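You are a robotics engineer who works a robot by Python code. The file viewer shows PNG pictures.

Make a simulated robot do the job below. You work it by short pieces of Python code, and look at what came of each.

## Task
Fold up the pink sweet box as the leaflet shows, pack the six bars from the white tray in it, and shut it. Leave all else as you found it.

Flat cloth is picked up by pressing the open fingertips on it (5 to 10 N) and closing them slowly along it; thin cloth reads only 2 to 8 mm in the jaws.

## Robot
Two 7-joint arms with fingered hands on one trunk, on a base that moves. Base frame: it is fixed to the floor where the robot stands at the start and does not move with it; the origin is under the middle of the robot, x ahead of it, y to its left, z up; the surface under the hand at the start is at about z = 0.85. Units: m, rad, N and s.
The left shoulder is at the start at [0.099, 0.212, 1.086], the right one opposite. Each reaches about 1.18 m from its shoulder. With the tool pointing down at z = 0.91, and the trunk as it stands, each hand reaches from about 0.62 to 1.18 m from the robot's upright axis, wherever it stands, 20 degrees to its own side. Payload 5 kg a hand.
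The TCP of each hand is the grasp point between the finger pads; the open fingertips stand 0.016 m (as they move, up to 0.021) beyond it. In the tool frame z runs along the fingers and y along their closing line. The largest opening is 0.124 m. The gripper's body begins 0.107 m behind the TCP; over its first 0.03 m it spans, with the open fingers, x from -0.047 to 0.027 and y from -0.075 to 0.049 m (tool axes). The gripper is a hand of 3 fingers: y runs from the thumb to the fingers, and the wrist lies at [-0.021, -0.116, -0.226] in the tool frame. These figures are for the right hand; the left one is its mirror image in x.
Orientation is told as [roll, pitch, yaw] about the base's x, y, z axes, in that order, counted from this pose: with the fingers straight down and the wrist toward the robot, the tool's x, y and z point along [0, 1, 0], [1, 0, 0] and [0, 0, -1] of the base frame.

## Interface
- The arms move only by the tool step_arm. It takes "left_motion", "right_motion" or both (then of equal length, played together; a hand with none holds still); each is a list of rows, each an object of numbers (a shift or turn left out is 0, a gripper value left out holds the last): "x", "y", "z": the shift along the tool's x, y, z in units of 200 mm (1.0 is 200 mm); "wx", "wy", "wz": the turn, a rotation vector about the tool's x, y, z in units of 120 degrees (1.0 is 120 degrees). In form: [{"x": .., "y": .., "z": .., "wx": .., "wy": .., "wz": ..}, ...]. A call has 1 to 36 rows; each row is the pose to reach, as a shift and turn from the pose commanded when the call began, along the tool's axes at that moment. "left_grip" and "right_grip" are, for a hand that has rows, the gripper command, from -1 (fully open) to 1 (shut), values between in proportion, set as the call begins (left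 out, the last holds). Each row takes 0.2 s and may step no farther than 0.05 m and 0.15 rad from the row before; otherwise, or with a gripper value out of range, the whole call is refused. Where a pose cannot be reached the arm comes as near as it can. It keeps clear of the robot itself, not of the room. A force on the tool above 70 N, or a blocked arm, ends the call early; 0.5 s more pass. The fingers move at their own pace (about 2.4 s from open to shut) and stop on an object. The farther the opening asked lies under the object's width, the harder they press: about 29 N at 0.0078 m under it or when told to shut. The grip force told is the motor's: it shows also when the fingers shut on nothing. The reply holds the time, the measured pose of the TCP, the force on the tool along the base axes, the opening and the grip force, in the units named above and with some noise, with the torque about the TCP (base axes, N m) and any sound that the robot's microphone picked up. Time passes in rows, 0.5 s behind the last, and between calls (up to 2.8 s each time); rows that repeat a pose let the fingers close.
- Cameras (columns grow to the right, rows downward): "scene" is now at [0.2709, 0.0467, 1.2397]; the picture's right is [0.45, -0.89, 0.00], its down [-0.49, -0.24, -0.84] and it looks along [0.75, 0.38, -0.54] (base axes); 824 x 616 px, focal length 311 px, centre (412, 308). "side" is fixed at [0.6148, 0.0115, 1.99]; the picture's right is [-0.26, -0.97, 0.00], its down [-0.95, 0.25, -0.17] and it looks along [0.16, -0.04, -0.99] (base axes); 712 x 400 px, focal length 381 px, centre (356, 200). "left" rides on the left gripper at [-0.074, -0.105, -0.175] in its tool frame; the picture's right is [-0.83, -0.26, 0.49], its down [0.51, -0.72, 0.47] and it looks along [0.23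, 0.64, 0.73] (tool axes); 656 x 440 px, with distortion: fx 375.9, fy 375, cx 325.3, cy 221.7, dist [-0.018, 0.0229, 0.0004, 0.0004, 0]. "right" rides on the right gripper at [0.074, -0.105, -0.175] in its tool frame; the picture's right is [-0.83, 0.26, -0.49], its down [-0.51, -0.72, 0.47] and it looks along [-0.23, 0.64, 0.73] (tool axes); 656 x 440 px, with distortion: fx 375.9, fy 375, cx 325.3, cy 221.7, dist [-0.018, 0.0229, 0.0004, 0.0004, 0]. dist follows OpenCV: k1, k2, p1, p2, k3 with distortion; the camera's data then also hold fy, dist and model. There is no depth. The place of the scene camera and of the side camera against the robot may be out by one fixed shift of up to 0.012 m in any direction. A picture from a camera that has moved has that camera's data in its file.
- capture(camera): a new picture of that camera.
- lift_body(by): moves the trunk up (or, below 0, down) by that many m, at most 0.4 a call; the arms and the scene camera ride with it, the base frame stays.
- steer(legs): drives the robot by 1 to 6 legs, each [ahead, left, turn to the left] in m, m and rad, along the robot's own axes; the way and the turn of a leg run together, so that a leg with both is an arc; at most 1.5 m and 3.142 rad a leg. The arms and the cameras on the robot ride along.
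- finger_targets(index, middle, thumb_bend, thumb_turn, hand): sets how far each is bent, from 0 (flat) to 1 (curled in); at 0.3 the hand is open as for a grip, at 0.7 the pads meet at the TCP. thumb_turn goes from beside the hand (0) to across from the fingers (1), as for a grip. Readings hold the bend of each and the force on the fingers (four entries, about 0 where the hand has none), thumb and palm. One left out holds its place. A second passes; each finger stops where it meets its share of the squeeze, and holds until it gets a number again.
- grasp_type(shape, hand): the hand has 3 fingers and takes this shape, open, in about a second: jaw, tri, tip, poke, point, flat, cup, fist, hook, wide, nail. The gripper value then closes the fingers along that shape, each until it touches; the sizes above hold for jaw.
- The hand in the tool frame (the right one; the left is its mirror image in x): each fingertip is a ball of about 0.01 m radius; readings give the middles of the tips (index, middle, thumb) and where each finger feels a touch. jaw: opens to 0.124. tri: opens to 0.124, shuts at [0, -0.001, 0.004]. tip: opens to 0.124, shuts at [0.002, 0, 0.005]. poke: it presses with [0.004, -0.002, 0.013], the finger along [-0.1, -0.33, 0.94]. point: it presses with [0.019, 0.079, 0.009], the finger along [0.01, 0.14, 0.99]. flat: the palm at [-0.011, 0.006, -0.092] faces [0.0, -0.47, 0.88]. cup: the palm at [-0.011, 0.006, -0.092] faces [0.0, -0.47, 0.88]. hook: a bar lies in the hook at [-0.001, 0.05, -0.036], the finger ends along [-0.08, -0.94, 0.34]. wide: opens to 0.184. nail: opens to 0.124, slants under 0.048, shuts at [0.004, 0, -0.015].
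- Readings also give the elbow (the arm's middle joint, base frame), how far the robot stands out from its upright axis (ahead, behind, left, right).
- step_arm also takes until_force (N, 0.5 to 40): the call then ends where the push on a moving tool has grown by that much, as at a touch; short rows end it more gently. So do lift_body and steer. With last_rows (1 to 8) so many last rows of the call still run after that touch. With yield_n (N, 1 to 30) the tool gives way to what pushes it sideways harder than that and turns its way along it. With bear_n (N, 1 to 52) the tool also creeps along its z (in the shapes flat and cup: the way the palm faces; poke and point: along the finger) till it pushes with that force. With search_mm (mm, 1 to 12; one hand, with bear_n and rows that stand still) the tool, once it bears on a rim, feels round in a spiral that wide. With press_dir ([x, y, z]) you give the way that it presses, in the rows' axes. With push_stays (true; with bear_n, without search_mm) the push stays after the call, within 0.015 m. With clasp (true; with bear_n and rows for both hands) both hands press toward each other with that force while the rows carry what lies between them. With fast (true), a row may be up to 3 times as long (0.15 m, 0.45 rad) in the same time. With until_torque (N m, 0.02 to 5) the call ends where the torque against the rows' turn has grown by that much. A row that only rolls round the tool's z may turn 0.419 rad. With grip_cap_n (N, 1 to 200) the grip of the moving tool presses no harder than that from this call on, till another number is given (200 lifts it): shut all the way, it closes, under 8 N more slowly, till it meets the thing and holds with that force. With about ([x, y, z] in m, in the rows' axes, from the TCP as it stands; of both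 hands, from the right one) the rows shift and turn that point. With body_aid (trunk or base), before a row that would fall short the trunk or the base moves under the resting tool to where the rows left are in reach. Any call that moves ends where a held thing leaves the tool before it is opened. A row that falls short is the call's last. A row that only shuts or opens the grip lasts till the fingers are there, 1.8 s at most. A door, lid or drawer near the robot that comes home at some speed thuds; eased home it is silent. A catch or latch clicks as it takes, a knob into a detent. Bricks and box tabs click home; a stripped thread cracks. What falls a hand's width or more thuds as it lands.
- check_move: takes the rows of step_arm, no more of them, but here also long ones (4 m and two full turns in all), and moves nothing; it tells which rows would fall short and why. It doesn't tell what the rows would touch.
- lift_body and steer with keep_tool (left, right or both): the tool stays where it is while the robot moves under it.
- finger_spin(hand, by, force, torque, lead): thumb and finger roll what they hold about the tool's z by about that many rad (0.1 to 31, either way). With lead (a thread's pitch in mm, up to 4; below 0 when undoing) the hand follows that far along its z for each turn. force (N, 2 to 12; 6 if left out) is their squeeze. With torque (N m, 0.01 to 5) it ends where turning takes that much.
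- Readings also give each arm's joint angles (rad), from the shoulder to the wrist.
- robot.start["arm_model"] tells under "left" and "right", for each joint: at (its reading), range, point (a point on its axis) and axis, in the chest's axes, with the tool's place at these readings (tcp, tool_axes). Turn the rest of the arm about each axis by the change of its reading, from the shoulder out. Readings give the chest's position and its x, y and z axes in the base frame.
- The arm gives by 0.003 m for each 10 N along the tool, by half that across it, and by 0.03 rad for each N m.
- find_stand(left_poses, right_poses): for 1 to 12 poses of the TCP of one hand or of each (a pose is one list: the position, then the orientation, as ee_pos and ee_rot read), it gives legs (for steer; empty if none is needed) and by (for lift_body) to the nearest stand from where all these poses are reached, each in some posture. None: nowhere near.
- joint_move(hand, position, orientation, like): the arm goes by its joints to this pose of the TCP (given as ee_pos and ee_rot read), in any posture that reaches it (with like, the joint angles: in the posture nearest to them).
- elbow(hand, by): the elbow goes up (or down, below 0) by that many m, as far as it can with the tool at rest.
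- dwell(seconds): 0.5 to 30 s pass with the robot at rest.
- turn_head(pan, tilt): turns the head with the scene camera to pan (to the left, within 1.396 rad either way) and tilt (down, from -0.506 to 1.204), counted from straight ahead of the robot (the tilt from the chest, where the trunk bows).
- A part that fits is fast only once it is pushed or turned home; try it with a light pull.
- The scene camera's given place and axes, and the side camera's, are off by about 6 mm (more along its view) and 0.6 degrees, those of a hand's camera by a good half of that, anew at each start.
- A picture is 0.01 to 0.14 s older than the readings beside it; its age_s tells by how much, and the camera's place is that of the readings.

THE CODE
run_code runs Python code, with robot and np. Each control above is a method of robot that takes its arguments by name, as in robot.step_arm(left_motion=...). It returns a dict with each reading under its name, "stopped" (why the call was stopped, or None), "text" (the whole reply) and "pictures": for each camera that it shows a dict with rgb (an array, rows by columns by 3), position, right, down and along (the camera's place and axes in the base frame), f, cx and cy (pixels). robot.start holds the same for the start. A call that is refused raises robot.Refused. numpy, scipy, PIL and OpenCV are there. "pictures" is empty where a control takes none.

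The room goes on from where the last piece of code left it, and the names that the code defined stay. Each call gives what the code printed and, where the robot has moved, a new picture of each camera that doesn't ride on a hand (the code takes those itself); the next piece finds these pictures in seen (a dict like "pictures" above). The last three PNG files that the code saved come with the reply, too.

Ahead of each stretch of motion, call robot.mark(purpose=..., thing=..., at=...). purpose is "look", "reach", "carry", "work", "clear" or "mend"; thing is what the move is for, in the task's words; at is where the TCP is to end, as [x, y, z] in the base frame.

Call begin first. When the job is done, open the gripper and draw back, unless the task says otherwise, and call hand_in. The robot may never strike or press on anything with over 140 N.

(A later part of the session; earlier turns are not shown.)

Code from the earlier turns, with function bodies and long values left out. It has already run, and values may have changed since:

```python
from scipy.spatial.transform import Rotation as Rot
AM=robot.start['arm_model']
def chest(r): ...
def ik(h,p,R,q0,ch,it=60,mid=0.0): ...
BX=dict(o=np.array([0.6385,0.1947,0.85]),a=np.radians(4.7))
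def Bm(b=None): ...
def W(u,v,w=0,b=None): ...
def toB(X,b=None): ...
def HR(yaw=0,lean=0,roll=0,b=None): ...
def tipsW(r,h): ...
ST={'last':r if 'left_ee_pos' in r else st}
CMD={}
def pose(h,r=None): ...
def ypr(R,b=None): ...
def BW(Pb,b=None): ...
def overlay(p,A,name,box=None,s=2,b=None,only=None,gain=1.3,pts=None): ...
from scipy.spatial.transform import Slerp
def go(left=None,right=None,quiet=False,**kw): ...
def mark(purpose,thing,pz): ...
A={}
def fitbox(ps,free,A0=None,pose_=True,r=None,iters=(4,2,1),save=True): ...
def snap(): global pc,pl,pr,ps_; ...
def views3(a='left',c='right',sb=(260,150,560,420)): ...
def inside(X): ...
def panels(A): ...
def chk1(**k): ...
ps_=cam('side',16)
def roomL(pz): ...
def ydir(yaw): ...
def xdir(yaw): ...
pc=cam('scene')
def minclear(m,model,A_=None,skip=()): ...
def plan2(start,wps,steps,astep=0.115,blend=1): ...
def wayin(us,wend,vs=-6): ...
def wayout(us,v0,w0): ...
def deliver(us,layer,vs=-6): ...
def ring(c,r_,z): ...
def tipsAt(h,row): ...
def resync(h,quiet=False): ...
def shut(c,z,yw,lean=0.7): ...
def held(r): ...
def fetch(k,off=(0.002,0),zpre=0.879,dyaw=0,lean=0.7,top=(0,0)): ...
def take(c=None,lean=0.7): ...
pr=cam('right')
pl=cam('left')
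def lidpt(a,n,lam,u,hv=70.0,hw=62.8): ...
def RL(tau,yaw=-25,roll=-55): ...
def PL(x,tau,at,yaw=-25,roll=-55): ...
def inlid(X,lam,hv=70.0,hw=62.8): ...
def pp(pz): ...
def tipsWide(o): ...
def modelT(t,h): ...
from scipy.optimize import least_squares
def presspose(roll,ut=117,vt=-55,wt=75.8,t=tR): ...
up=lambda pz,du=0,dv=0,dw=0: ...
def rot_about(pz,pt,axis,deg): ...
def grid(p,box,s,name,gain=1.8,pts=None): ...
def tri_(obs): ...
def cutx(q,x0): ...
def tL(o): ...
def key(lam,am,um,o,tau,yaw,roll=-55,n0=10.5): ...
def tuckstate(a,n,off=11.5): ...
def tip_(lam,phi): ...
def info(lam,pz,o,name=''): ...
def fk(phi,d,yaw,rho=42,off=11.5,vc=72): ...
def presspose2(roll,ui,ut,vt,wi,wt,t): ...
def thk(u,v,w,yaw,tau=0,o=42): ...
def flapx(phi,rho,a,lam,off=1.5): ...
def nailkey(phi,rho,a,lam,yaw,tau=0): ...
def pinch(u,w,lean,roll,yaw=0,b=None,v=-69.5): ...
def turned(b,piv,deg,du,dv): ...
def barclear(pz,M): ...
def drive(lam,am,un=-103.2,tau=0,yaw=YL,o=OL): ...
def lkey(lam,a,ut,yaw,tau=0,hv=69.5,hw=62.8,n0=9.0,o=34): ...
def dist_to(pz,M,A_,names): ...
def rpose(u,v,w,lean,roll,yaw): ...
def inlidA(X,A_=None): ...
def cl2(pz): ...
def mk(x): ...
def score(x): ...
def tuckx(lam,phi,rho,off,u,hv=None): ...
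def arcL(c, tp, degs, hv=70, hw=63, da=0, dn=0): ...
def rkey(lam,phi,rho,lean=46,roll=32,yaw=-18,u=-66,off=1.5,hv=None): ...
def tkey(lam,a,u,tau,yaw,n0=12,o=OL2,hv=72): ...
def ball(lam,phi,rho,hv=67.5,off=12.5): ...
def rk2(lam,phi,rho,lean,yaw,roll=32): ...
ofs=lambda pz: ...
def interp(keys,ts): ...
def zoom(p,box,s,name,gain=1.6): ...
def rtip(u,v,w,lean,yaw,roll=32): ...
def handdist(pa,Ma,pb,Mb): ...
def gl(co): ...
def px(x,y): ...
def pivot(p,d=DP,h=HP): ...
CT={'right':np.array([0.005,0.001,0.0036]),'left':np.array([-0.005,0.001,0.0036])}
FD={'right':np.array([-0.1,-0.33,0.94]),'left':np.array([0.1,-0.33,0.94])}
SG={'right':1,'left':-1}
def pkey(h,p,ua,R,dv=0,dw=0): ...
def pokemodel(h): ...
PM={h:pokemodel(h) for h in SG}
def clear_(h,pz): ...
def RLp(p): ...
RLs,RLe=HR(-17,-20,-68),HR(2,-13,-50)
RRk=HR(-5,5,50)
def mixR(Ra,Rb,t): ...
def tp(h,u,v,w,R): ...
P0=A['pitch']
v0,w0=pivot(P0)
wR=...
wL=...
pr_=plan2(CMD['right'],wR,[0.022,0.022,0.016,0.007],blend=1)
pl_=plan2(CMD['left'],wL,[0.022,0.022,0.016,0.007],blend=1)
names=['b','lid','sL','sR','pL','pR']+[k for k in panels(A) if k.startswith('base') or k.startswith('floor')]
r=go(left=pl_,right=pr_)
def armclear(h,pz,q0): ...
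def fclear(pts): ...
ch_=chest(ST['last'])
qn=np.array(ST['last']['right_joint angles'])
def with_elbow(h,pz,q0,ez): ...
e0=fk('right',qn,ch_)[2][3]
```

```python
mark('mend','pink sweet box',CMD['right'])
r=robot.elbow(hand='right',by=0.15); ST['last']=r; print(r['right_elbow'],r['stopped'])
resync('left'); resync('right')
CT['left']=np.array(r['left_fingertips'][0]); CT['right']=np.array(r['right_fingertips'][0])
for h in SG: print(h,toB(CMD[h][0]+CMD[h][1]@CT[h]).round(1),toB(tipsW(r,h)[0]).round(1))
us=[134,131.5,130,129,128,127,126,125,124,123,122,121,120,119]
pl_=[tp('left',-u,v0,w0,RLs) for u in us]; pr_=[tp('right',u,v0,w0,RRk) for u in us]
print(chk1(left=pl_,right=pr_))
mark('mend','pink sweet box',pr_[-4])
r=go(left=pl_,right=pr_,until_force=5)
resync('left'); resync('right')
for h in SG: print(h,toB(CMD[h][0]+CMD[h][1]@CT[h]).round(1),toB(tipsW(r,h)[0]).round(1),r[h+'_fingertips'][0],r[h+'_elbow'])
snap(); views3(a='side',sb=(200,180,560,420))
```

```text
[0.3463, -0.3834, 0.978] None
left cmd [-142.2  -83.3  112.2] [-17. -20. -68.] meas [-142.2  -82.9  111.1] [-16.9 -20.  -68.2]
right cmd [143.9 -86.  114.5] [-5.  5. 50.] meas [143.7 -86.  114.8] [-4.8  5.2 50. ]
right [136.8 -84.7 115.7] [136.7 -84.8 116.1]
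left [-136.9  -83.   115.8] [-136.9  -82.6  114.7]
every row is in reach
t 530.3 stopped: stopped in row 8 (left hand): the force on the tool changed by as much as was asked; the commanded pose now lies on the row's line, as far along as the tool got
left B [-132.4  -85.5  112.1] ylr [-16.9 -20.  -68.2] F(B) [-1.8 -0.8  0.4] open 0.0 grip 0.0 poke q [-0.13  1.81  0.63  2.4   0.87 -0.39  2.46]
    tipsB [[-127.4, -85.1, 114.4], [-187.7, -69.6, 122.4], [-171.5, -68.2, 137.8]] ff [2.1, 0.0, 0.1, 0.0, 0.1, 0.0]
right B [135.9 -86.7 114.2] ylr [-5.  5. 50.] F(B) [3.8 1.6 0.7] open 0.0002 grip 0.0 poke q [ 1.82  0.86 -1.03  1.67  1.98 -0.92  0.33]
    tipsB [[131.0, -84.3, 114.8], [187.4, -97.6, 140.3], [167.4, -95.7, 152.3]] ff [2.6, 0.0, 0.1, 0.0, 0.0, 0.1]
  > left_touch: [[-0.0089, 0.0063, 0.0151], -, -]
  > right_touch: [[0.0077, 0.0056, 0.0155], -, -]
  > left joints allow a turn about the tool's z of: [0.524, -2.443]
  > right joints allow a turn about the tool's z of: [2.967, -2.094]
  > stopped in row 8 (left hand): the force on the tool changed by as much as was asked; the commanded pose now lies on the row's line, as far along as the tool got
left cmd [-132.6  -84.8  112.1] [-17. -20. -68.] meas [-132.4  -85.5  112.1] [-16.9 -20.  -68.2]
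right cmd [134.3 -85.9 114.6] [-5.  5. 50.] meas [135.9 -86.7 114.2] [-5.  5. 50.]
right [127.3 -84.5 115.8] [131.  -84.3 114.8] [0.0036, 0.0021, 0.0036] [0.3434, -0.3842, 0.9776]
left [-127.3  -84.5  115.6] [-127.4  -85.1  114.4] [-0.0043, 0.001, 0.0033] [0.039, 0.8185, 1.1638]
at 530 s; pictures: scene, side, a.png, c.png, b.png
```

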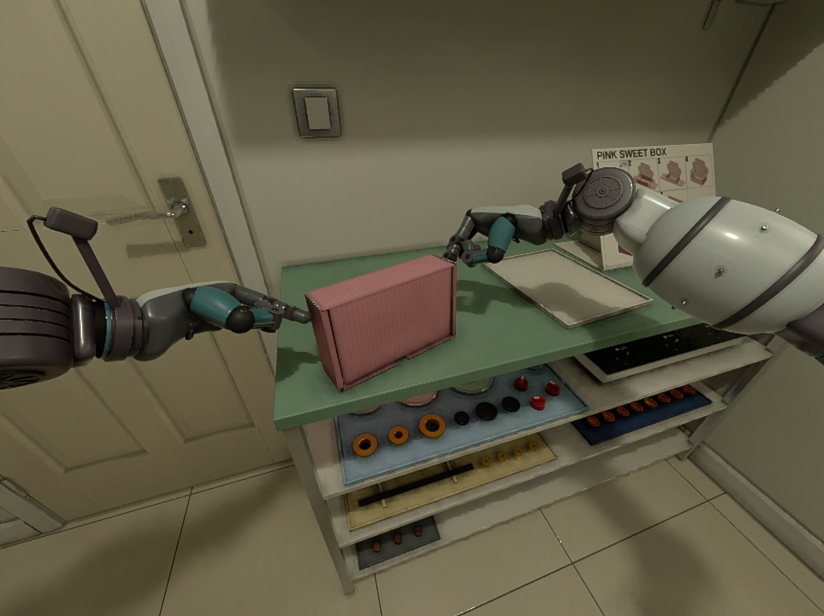

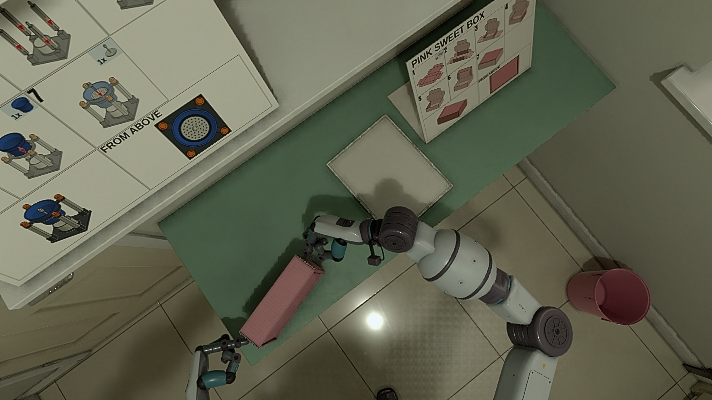

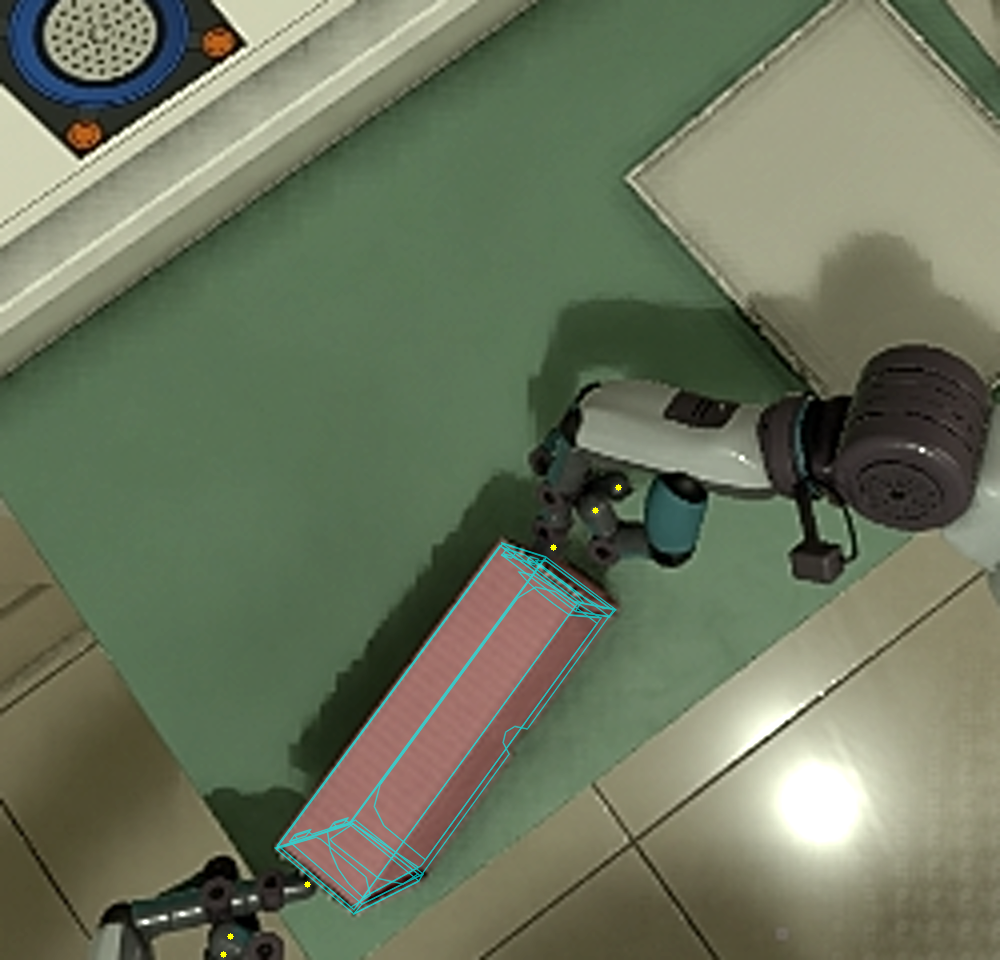

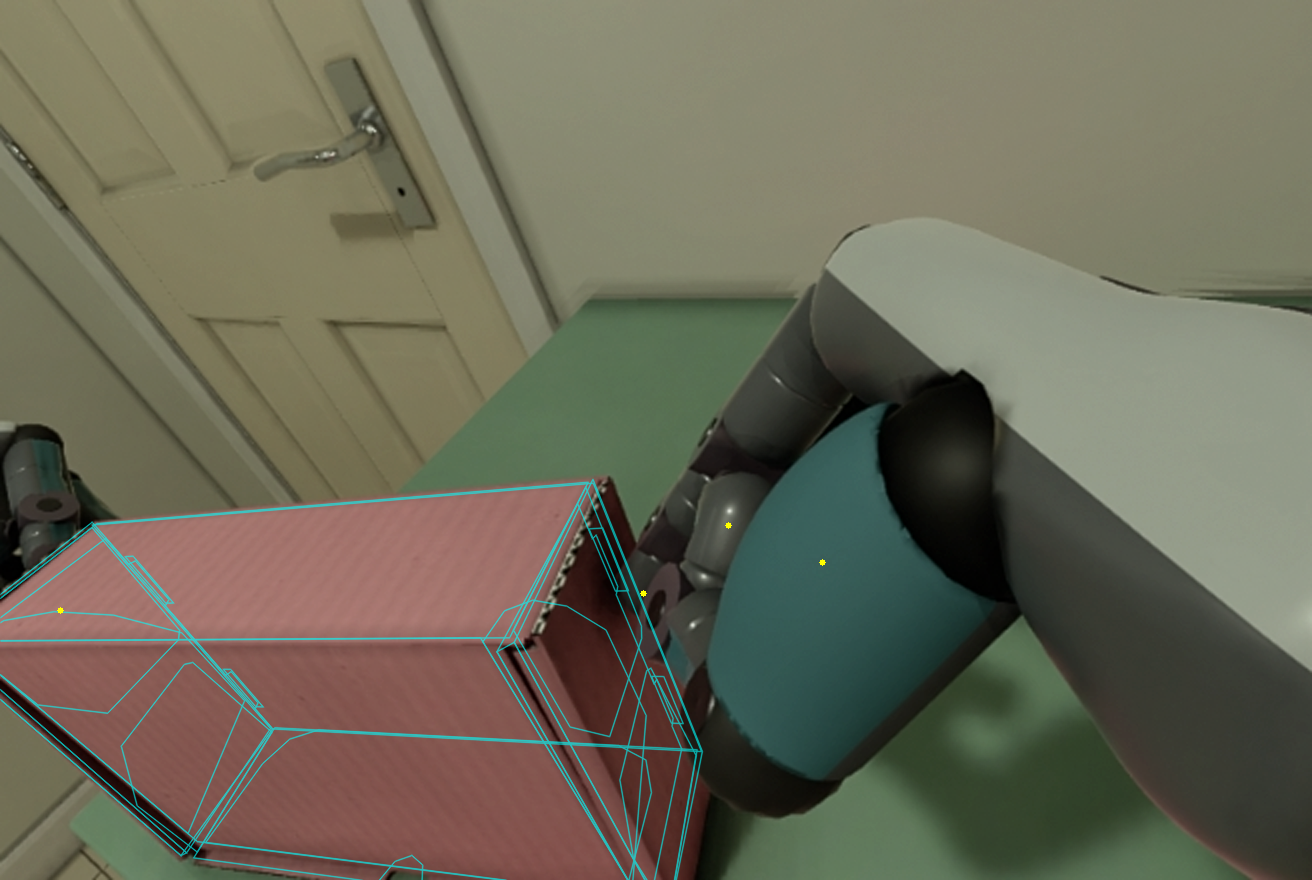

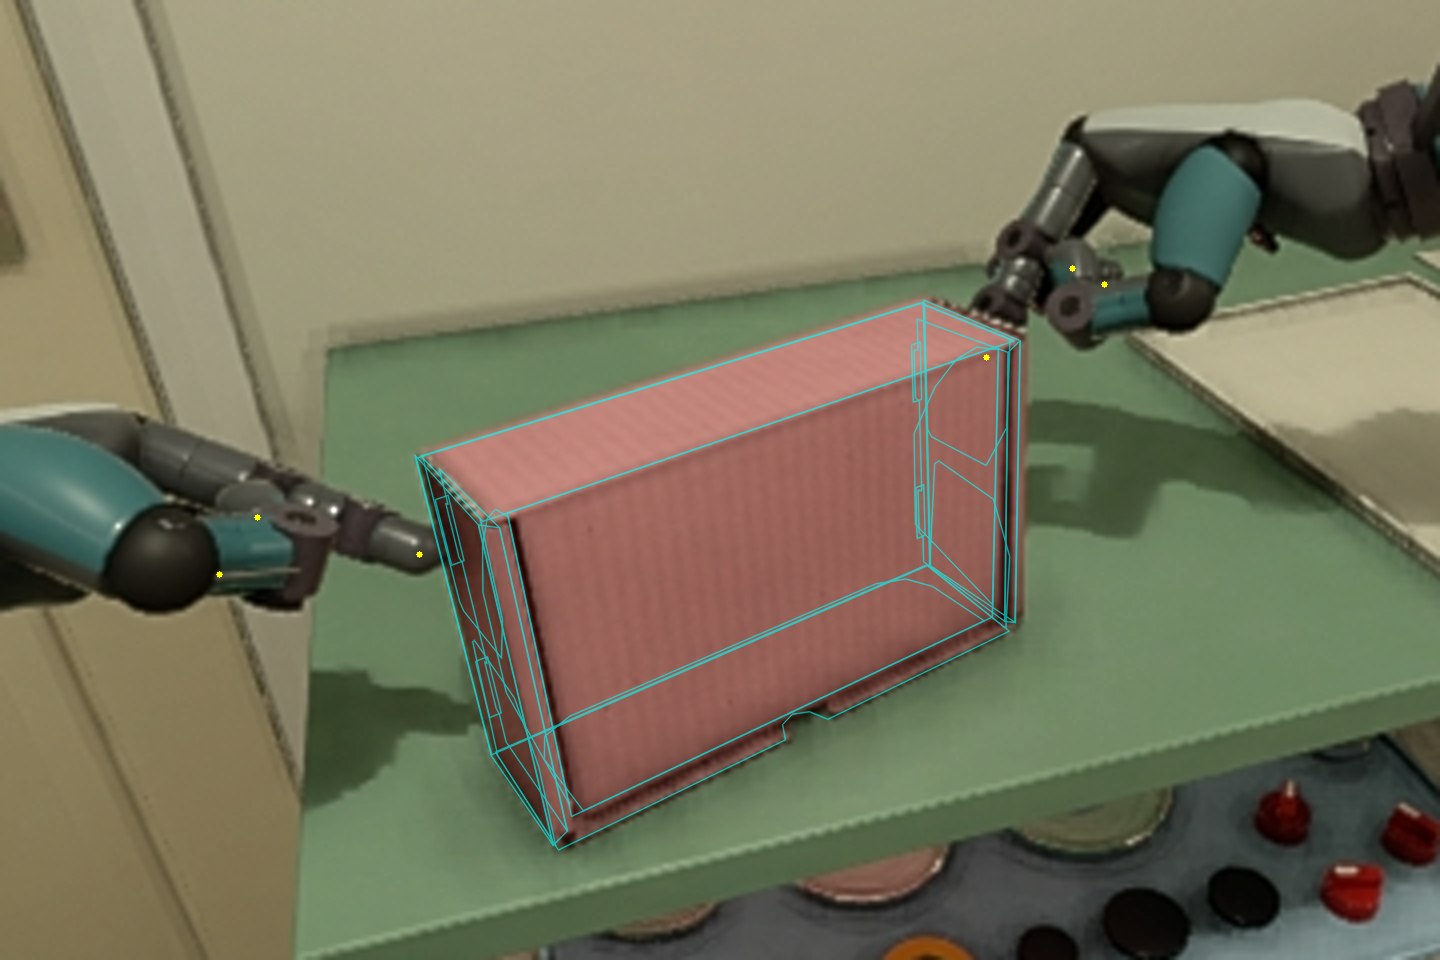

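```python
def RLq(p): return mixR(RLe,RLs,float(np.clip(p/P0,0,1)))
def both(ps,uas,dw=0):
    L_=[tp('left',-(ua-1.7*(1-max(p,0)/P0)),*(pivot(p)+[0,dw]),RLq(p)) for p,ua in zip(ps,uas)]
    R_=[tp('right',ua,*(pivot(p)+[0,dw]),RRk) for p,ua in zip(ps,uas)]
    return L_,R_
ps_a=[P0,P0,83.5,81,77.5,73.5,69.5,66,64]; ua_=[125.7,124.3,124,124,124,124,124,124,124]
pl_,pr_=both(ps_a,ua_,dw=-0.3)
c_=chk1(left=pl_,right=pr_); print(c_); assert 'every' in c_
mark('mend','pink sweet box',pr_[-1])
r=go(left=pl_,right=pr_)
for h in SG: print(h,toB(CMD[h][0]+CMD[h][1]@CT[h]).round(1),toB(tipsW(r,h)[0]).round(1),r[h+'_fingertips'][0],r[h+'_elbow'])
snap(); A['pitch']=64
fitbox([pc,ps_,pr,pl],['pitch'],iters=(4,2,1),save=False)
views3(a='side',sb=(200,180,560,420))
```

```text
every row is in reach
t 532.7 stopped: None
left B [-131.6  -41.4  110.8] ylr [-12.3 -18.7 -63.5] F(B) [-9.3 -0.5  2.1] open 0.0 grip 0.1 poke q [-0.09  1.86  0.61  2.34  0.93 -0.43  2.41]
    tipsB [[-125.1, -40.4, 112.8], [-186.8, -28.9, 125.5], [-171.0, -28.3, 139.9]] ff [9.5, 0.1, 0.0, 0.1, 0.0, 0.0]
right B [135.3 -44.2 111.9] ylr [-4.9  5.1 49.9] F(B) [10.1 -0.6 -1.5] open 0.0002 grip 0.0 poke q [ 1.85  0.76 -1.04  1.57  1.95 -0.93  0.32]
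    tipsB [[131.3, -53.3, 116.1], [186.8, -55.0, 138.0], [166.8, -53.2, 150.1]] ff [9.7, 0.0, 0.0, 0.0, 0.0, 0.0]
  > left_touch: [[-0.0076, 0.0056, 0.0147], -, -]
  > right_touch: [[0.0095, -0.0061, 0.0116], -, -]
  > left joints allow a turn about the tool's z of: [0.698, -2.269]
  > right joints allow a turn about the tool's z of: [2.793, -1.92]
right [124.  -42.1 113.6] [131.3 -53.3 116.1] [0.0059, -0.009, -0.0008] [0.3723, -0.3505, 0.9746]
left [-123.6  -42.1  113.6] [-125.1  -40.4  112.8] [-0.0051, 0.0016, 0.0043] [0.055, 0.8112, 1.1862]
shift [ 6.8 23.8] turn -2.24 {'pitch': 78.1} info [2.73 4.58 2.65 6.55]
at 533 s; pictures: scene, side, a.png, c.png, b.png
```

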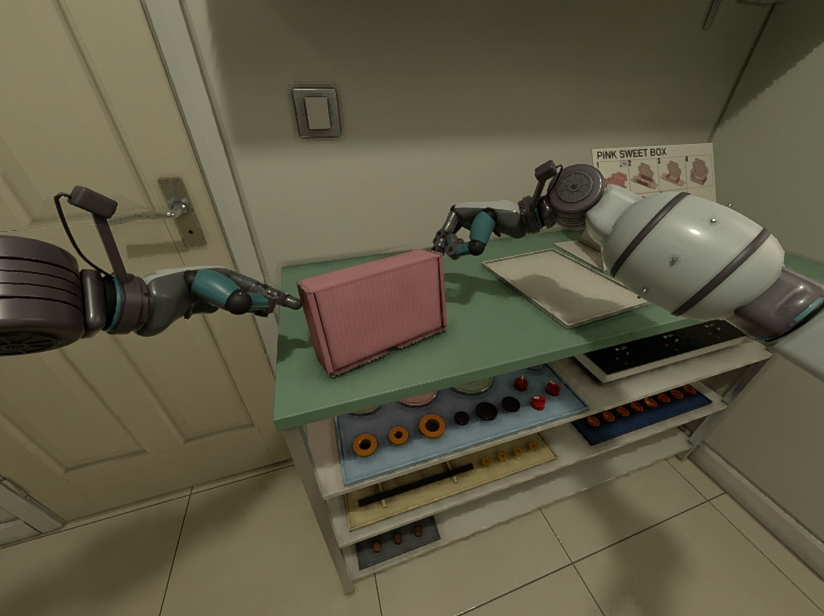

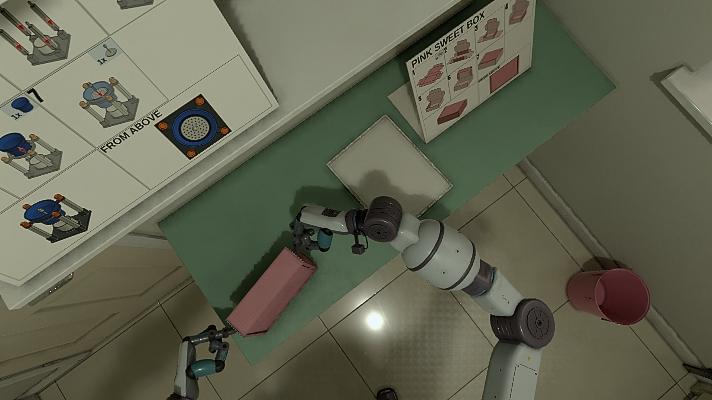

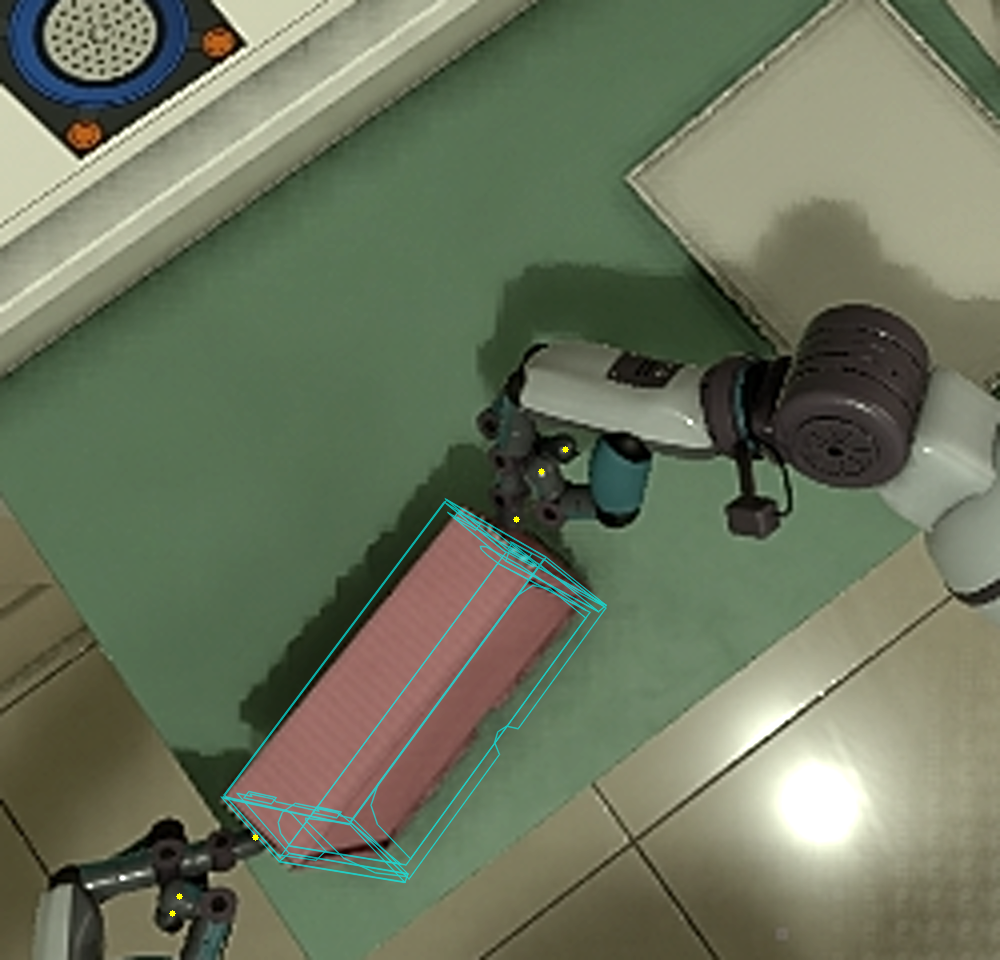

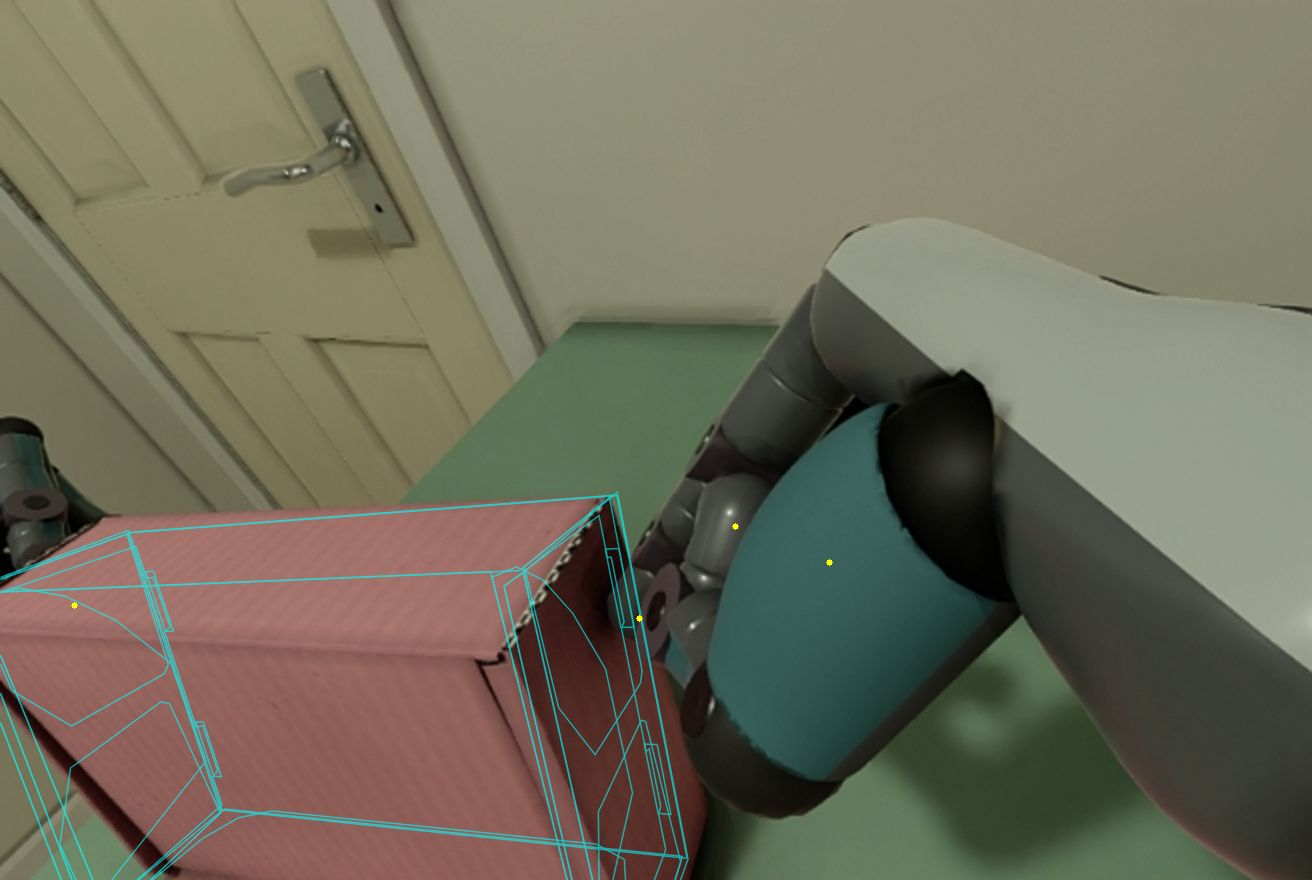

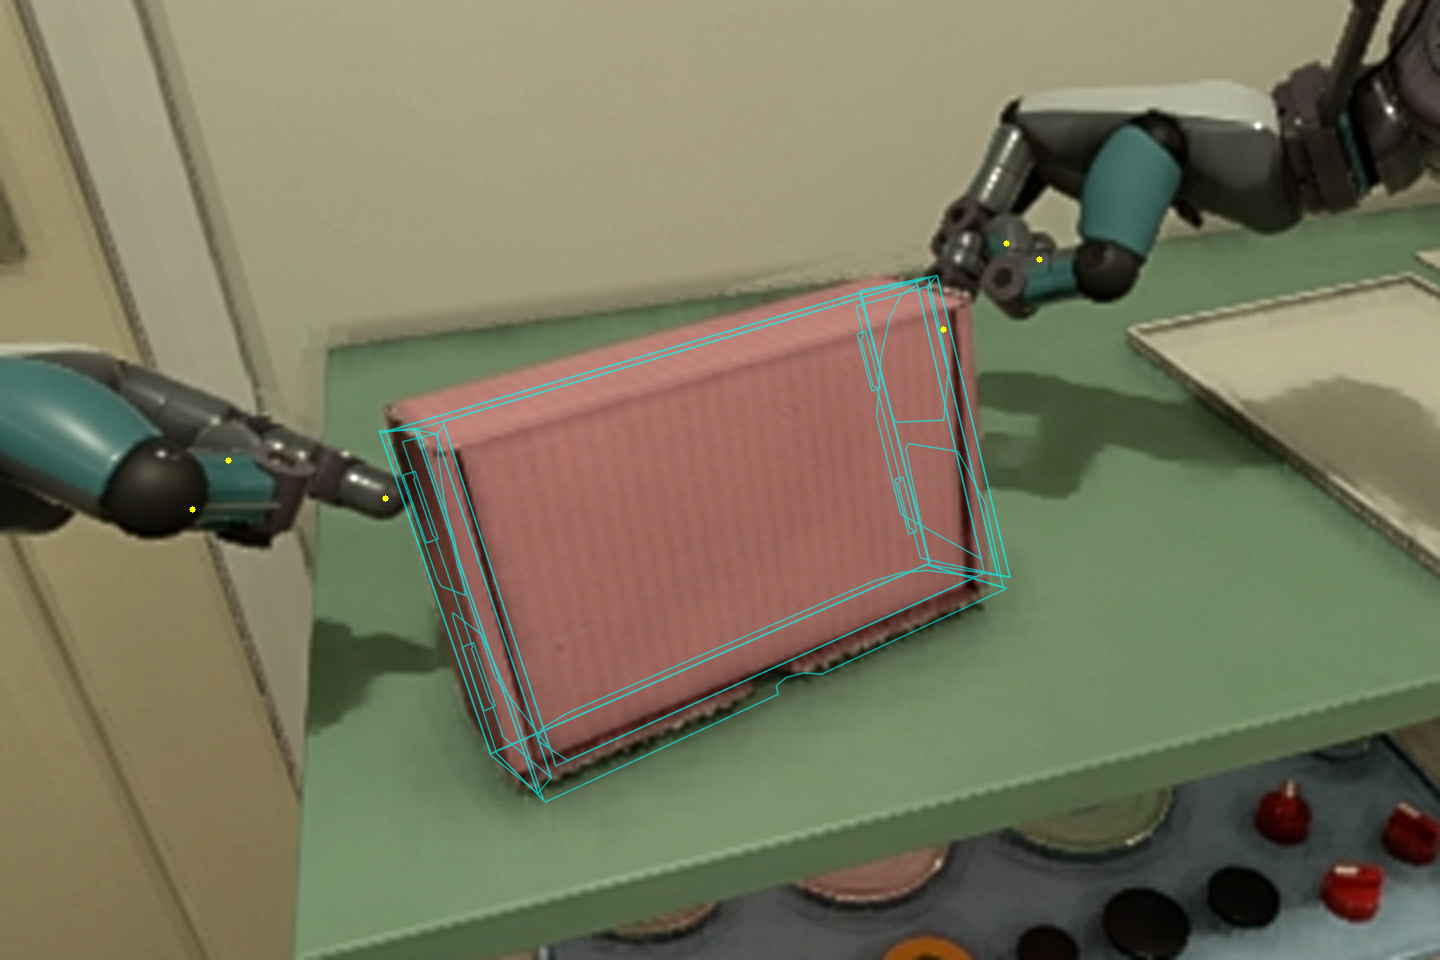

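```python
A['pitch']=78
BX['o']=BX['o']+Bm()@np.array([6.8,23.8,0])/1000; BX['a']=BX['a']+np.radians(-2.24)
fitbox([pc,ps_,pr,pl],['pitch','lift','bank'],iters=(2,1))
resync('left'); resync('right')
r=ST['last']
CP={'left':np.array([-0.0076,0.0056,0.0147]),'right':np.array([0.0095,-0.0061,0.0116])}
for h in SG:
    pz=pose(h); c=toB(pz[0]+pz[1]@CP[h]); d=c[1:]-[-69.1,A['lift']]; a=np.radians(A['pitch'])
    print(h,c.round(1),'r',np.hypot(*d).round(1),'theta',np.degrees(np.arctan2(d[1],d[0])).round(1),'d,h',(d[0]*np.cos(a)+d[1]*np.sin(a)).round(1),(-d[0]*np.sin(a)+d[1]*np.cos(a)).round(1))
A0_=dict(A,pitch=0,lift=0,bank=0); print('upright',inside(BW(panels(A0_)['f'][:2])).round(0),inside(BW(panels(A0_)['b'])).round(0))
views3(a='side',sb=(200,180,560,420))
```

```text
shift [-0.4  0.2] turn 0.34 {'pitch': 78.7, 'lift': 0.2, 'bank': 0.5} info [2.72 4.81 2.71 6.85 3.37 6.3 ]
left cmd [-133.5  -71.1  110.5] [-10.2 -18.8 -63.3] meas [-135.8  -69.9  110.8] [-10.4 -18.7 -63.5]
right cmd [127.  -63.3 112.3] [-3.1  5.  50. ] meas [131.1 -63.9 111.9] [-3.   5.1 49.9]
right [115.8 -69.2 111.2] r 111.0 theta 90.0 d,h 108.8 21.9
left [-118.5  -67.6  109.2] r 109.1 theta 89.2 d,h 107.2 19.9
upright [[111.  68.]
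 [171. 287.]] [[244.  32.]
 [304. 250.]
 [305. 250.]
 [245.  31.]]
at 533 s; pictures: scene, side, a.png, c.png, b.png
```

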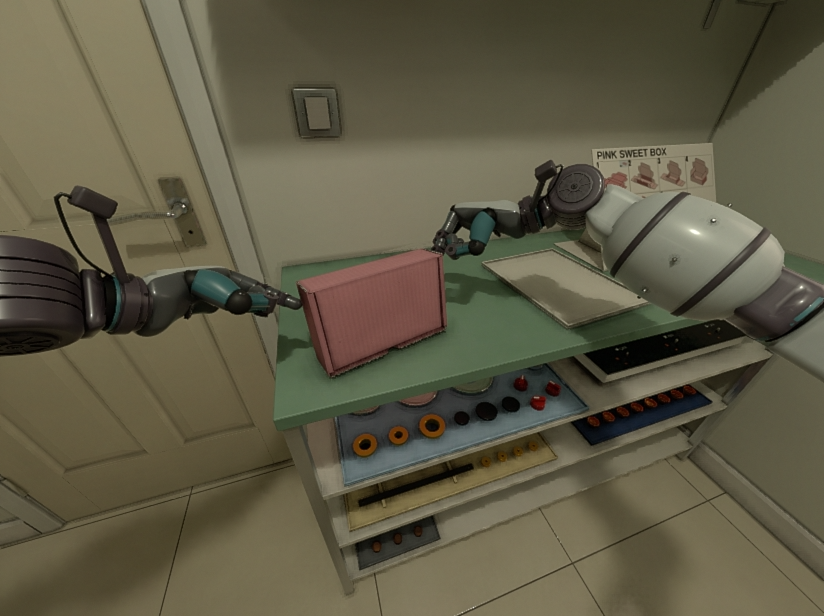

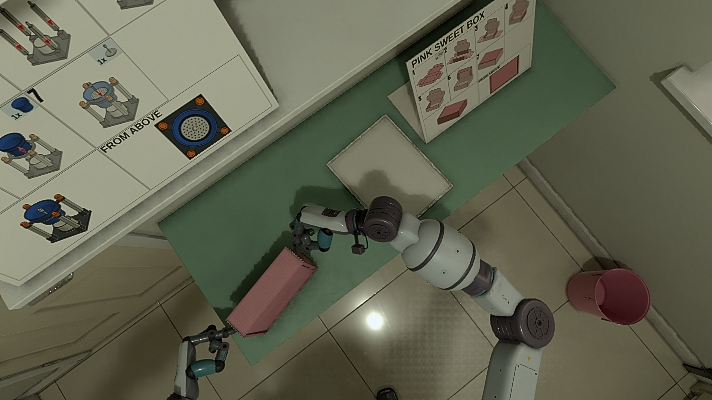

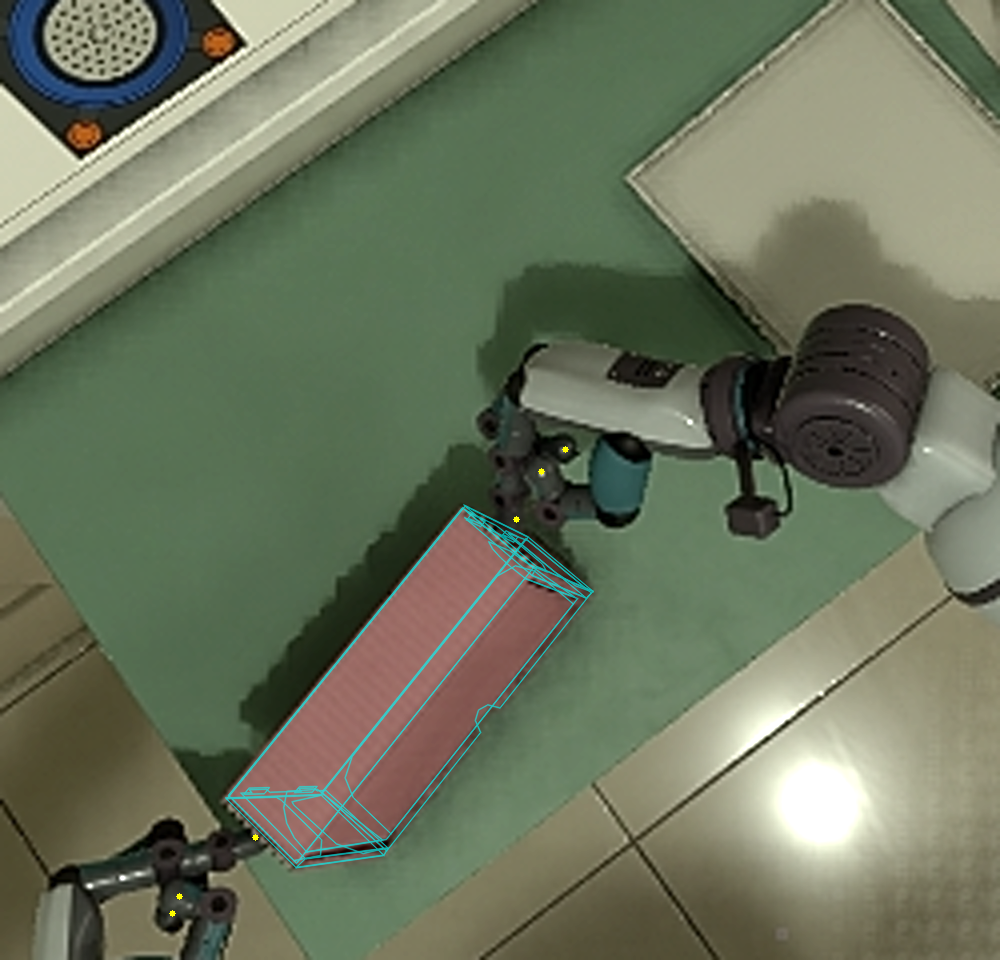

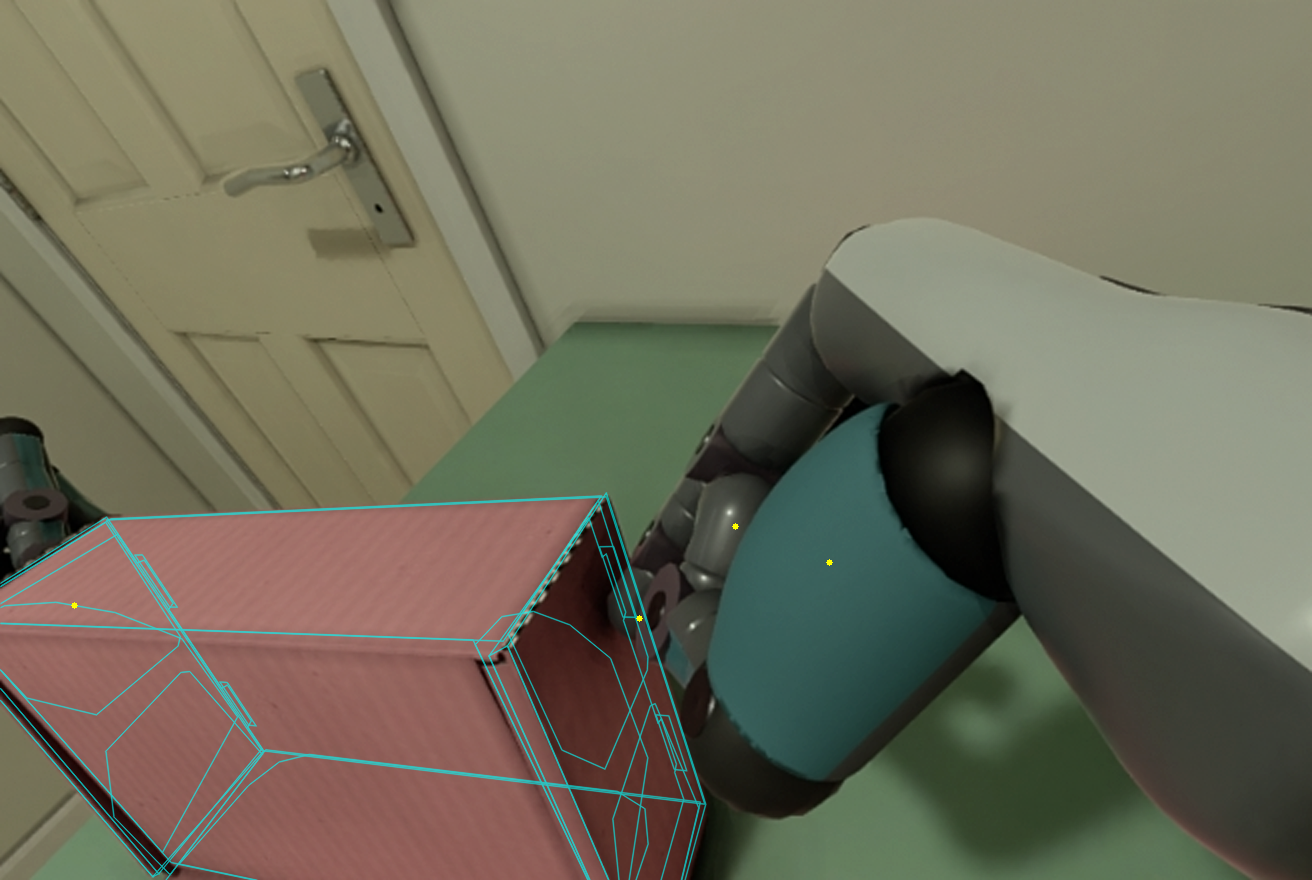

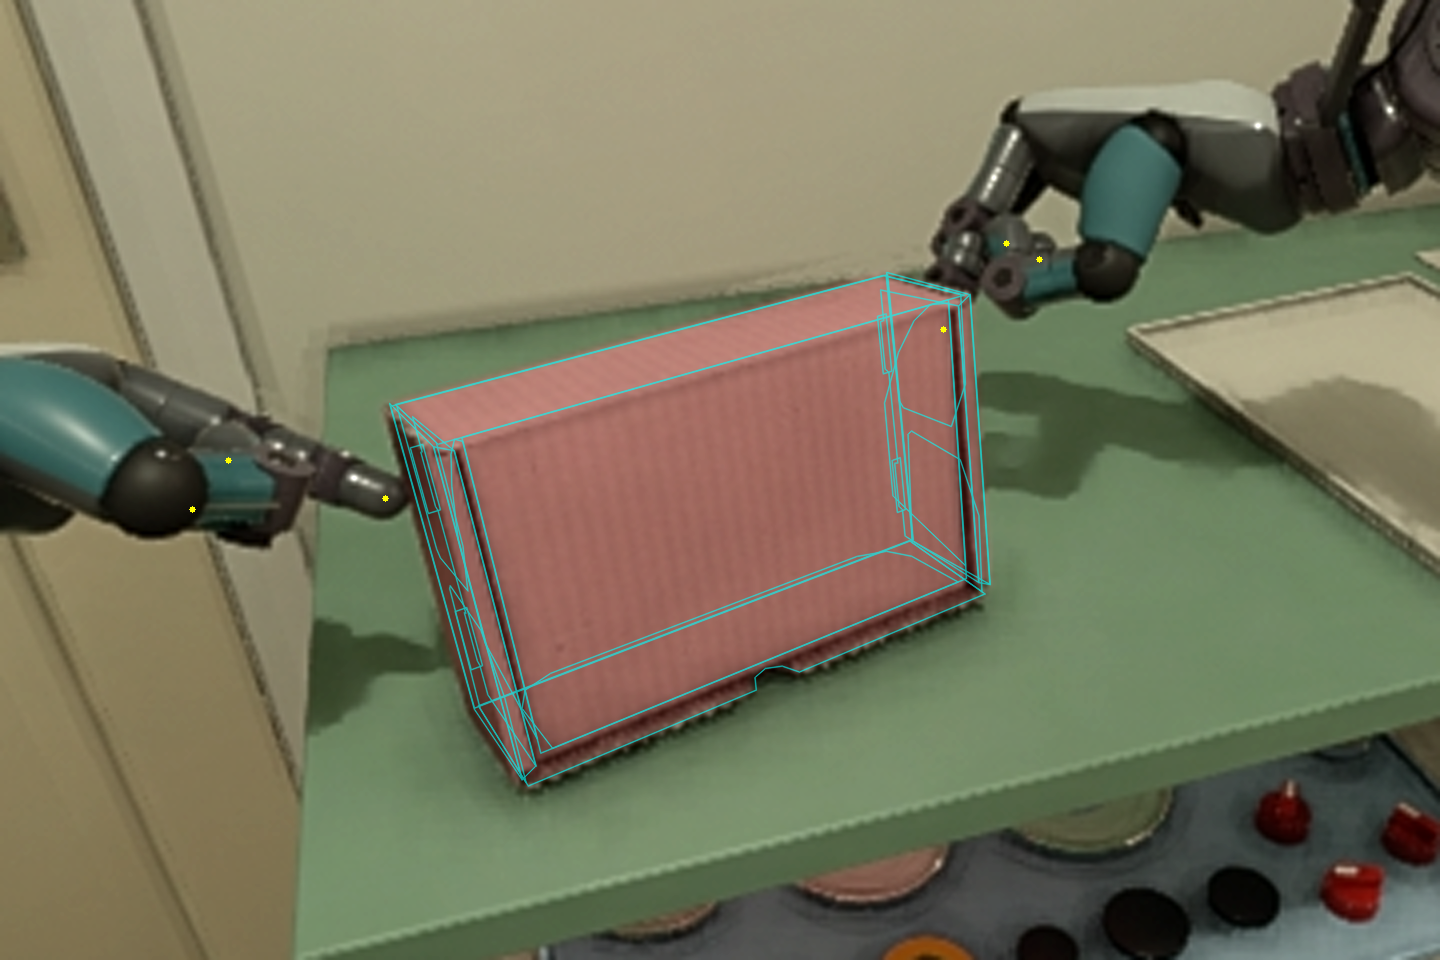

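```python
C0={h:toB(CMD[h][0]+CMD[h][1]@CP[h]) for h in SG}; RL0=CMD['left'][1].copy(); RR0=CMD['right'][1].copy()
RAD=113.0
def arc(h,th,bias,ease):
    a=np.radians(th); d=np.array([SG[h]*ease,(RAD-bias)*np.cos(a),(RAD-bias)*np.sin(a)-RAD])
    R=RR0 if h=='right' else mixR(RL0,RLe,float(np.clip((90-th)/77,0,1)))
    return W(*(C0[h]+d))-R@CP[h],R
st_=[(89,1.0,0.2),(87,2.2,0.4),(84,3,0.6),(80.5,3,0.6),(76.5,3,0.6),(72.5,3,0.6),(69.5,3,0.6),(68,3,0.6)]
pl_=[arc('left',*s) for s in st_]; pr_=[arc('right',*s) for s in st_]
c_=chk1(left=pl_,right=pr_); print(c_); assert 'every' in c_
mark('mend','pink sweet box',pr_[-1])
r=go(left=pl_,right=pr_)
for h in SG: print(h,toB(tipsW(r,h)[0]).round(1),r[h+'_fingertips'][0],r[h+'_elbow'])
snap(); A.update(pitch=60,lift=-1.5,bank=0)
b_,A_=fitbox([pc,ps_,pr,pl],['pitch'],iters=(4,2,1),save=False)
overlay(ps_,A_,'a.png',box=(170,120,420,360),s=4,b=b_); overlay(pc,A_,'b.png',box=(200,180,560,420),s=4,b=b_); overlay(pr,A_,'c.png',b=b_)
```

```text
every row is in reach
t 534.8 stopped: None
left B [-135.9  -29.5  100.7] ylr [ -6.1 -17.6 -59.2] F(B) [-7.2 -1.3 -0.1] open 0.0 grip 0.1 poke q [-0.1   1.92  0.61  2.27  0.93 -0.47  2.42]
    tipsB [[-130.4, -27.5, 101.6], [-190.8, -22.2, 119.3], [-173.9, -18.6, 132.7]] ff [7.4, 0.1, 0.1, 0.1, 0.0, 0.0]
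right B [131.3 -21.7 102.3] ylr [-3.   5.2 50. ] F(B) [7.8 0.7 0. ] open 0.0002 grip 0.1 poke q [ 1.87  0.68 -1.06  1.45  1.95 -0.94  0.27]
    tipsB [[128.2, -31.6, 106.8], [183.2, -30.8, 128.3], [164.1, -30.4, 140.5]] ff [7.4, 0.0, 0.0, 0.1, 0.1, 0.0]
  > left_touch: [[-0.0078, 0.0083, 0.0144], -, -]
  > right_touch: [[0.0103, -0.0074, 0.0104], -, -]
  > left joints allow a turn about the tool's z of: [0.698, -2.269]
  > right joints allow a turn about the tool's z of: [2.618, -1.745]
right [128.2 -31.6 106.8] [0.0057, -0.0096, -0.0015] [0.395, -0.3161, 0.9741]
left [-130.4  -27.5  101.6] [-0.0041, 0.0022, 0.0037] [0.0724, 0.8044, 1.2013]
shift [0.3 0.9] turn -1.32 {'pitch': 57.3} info [2.88 4.47 2.37 5.13]
at 535 s; pictures: scene, side, a.png, b.png, c.png
```

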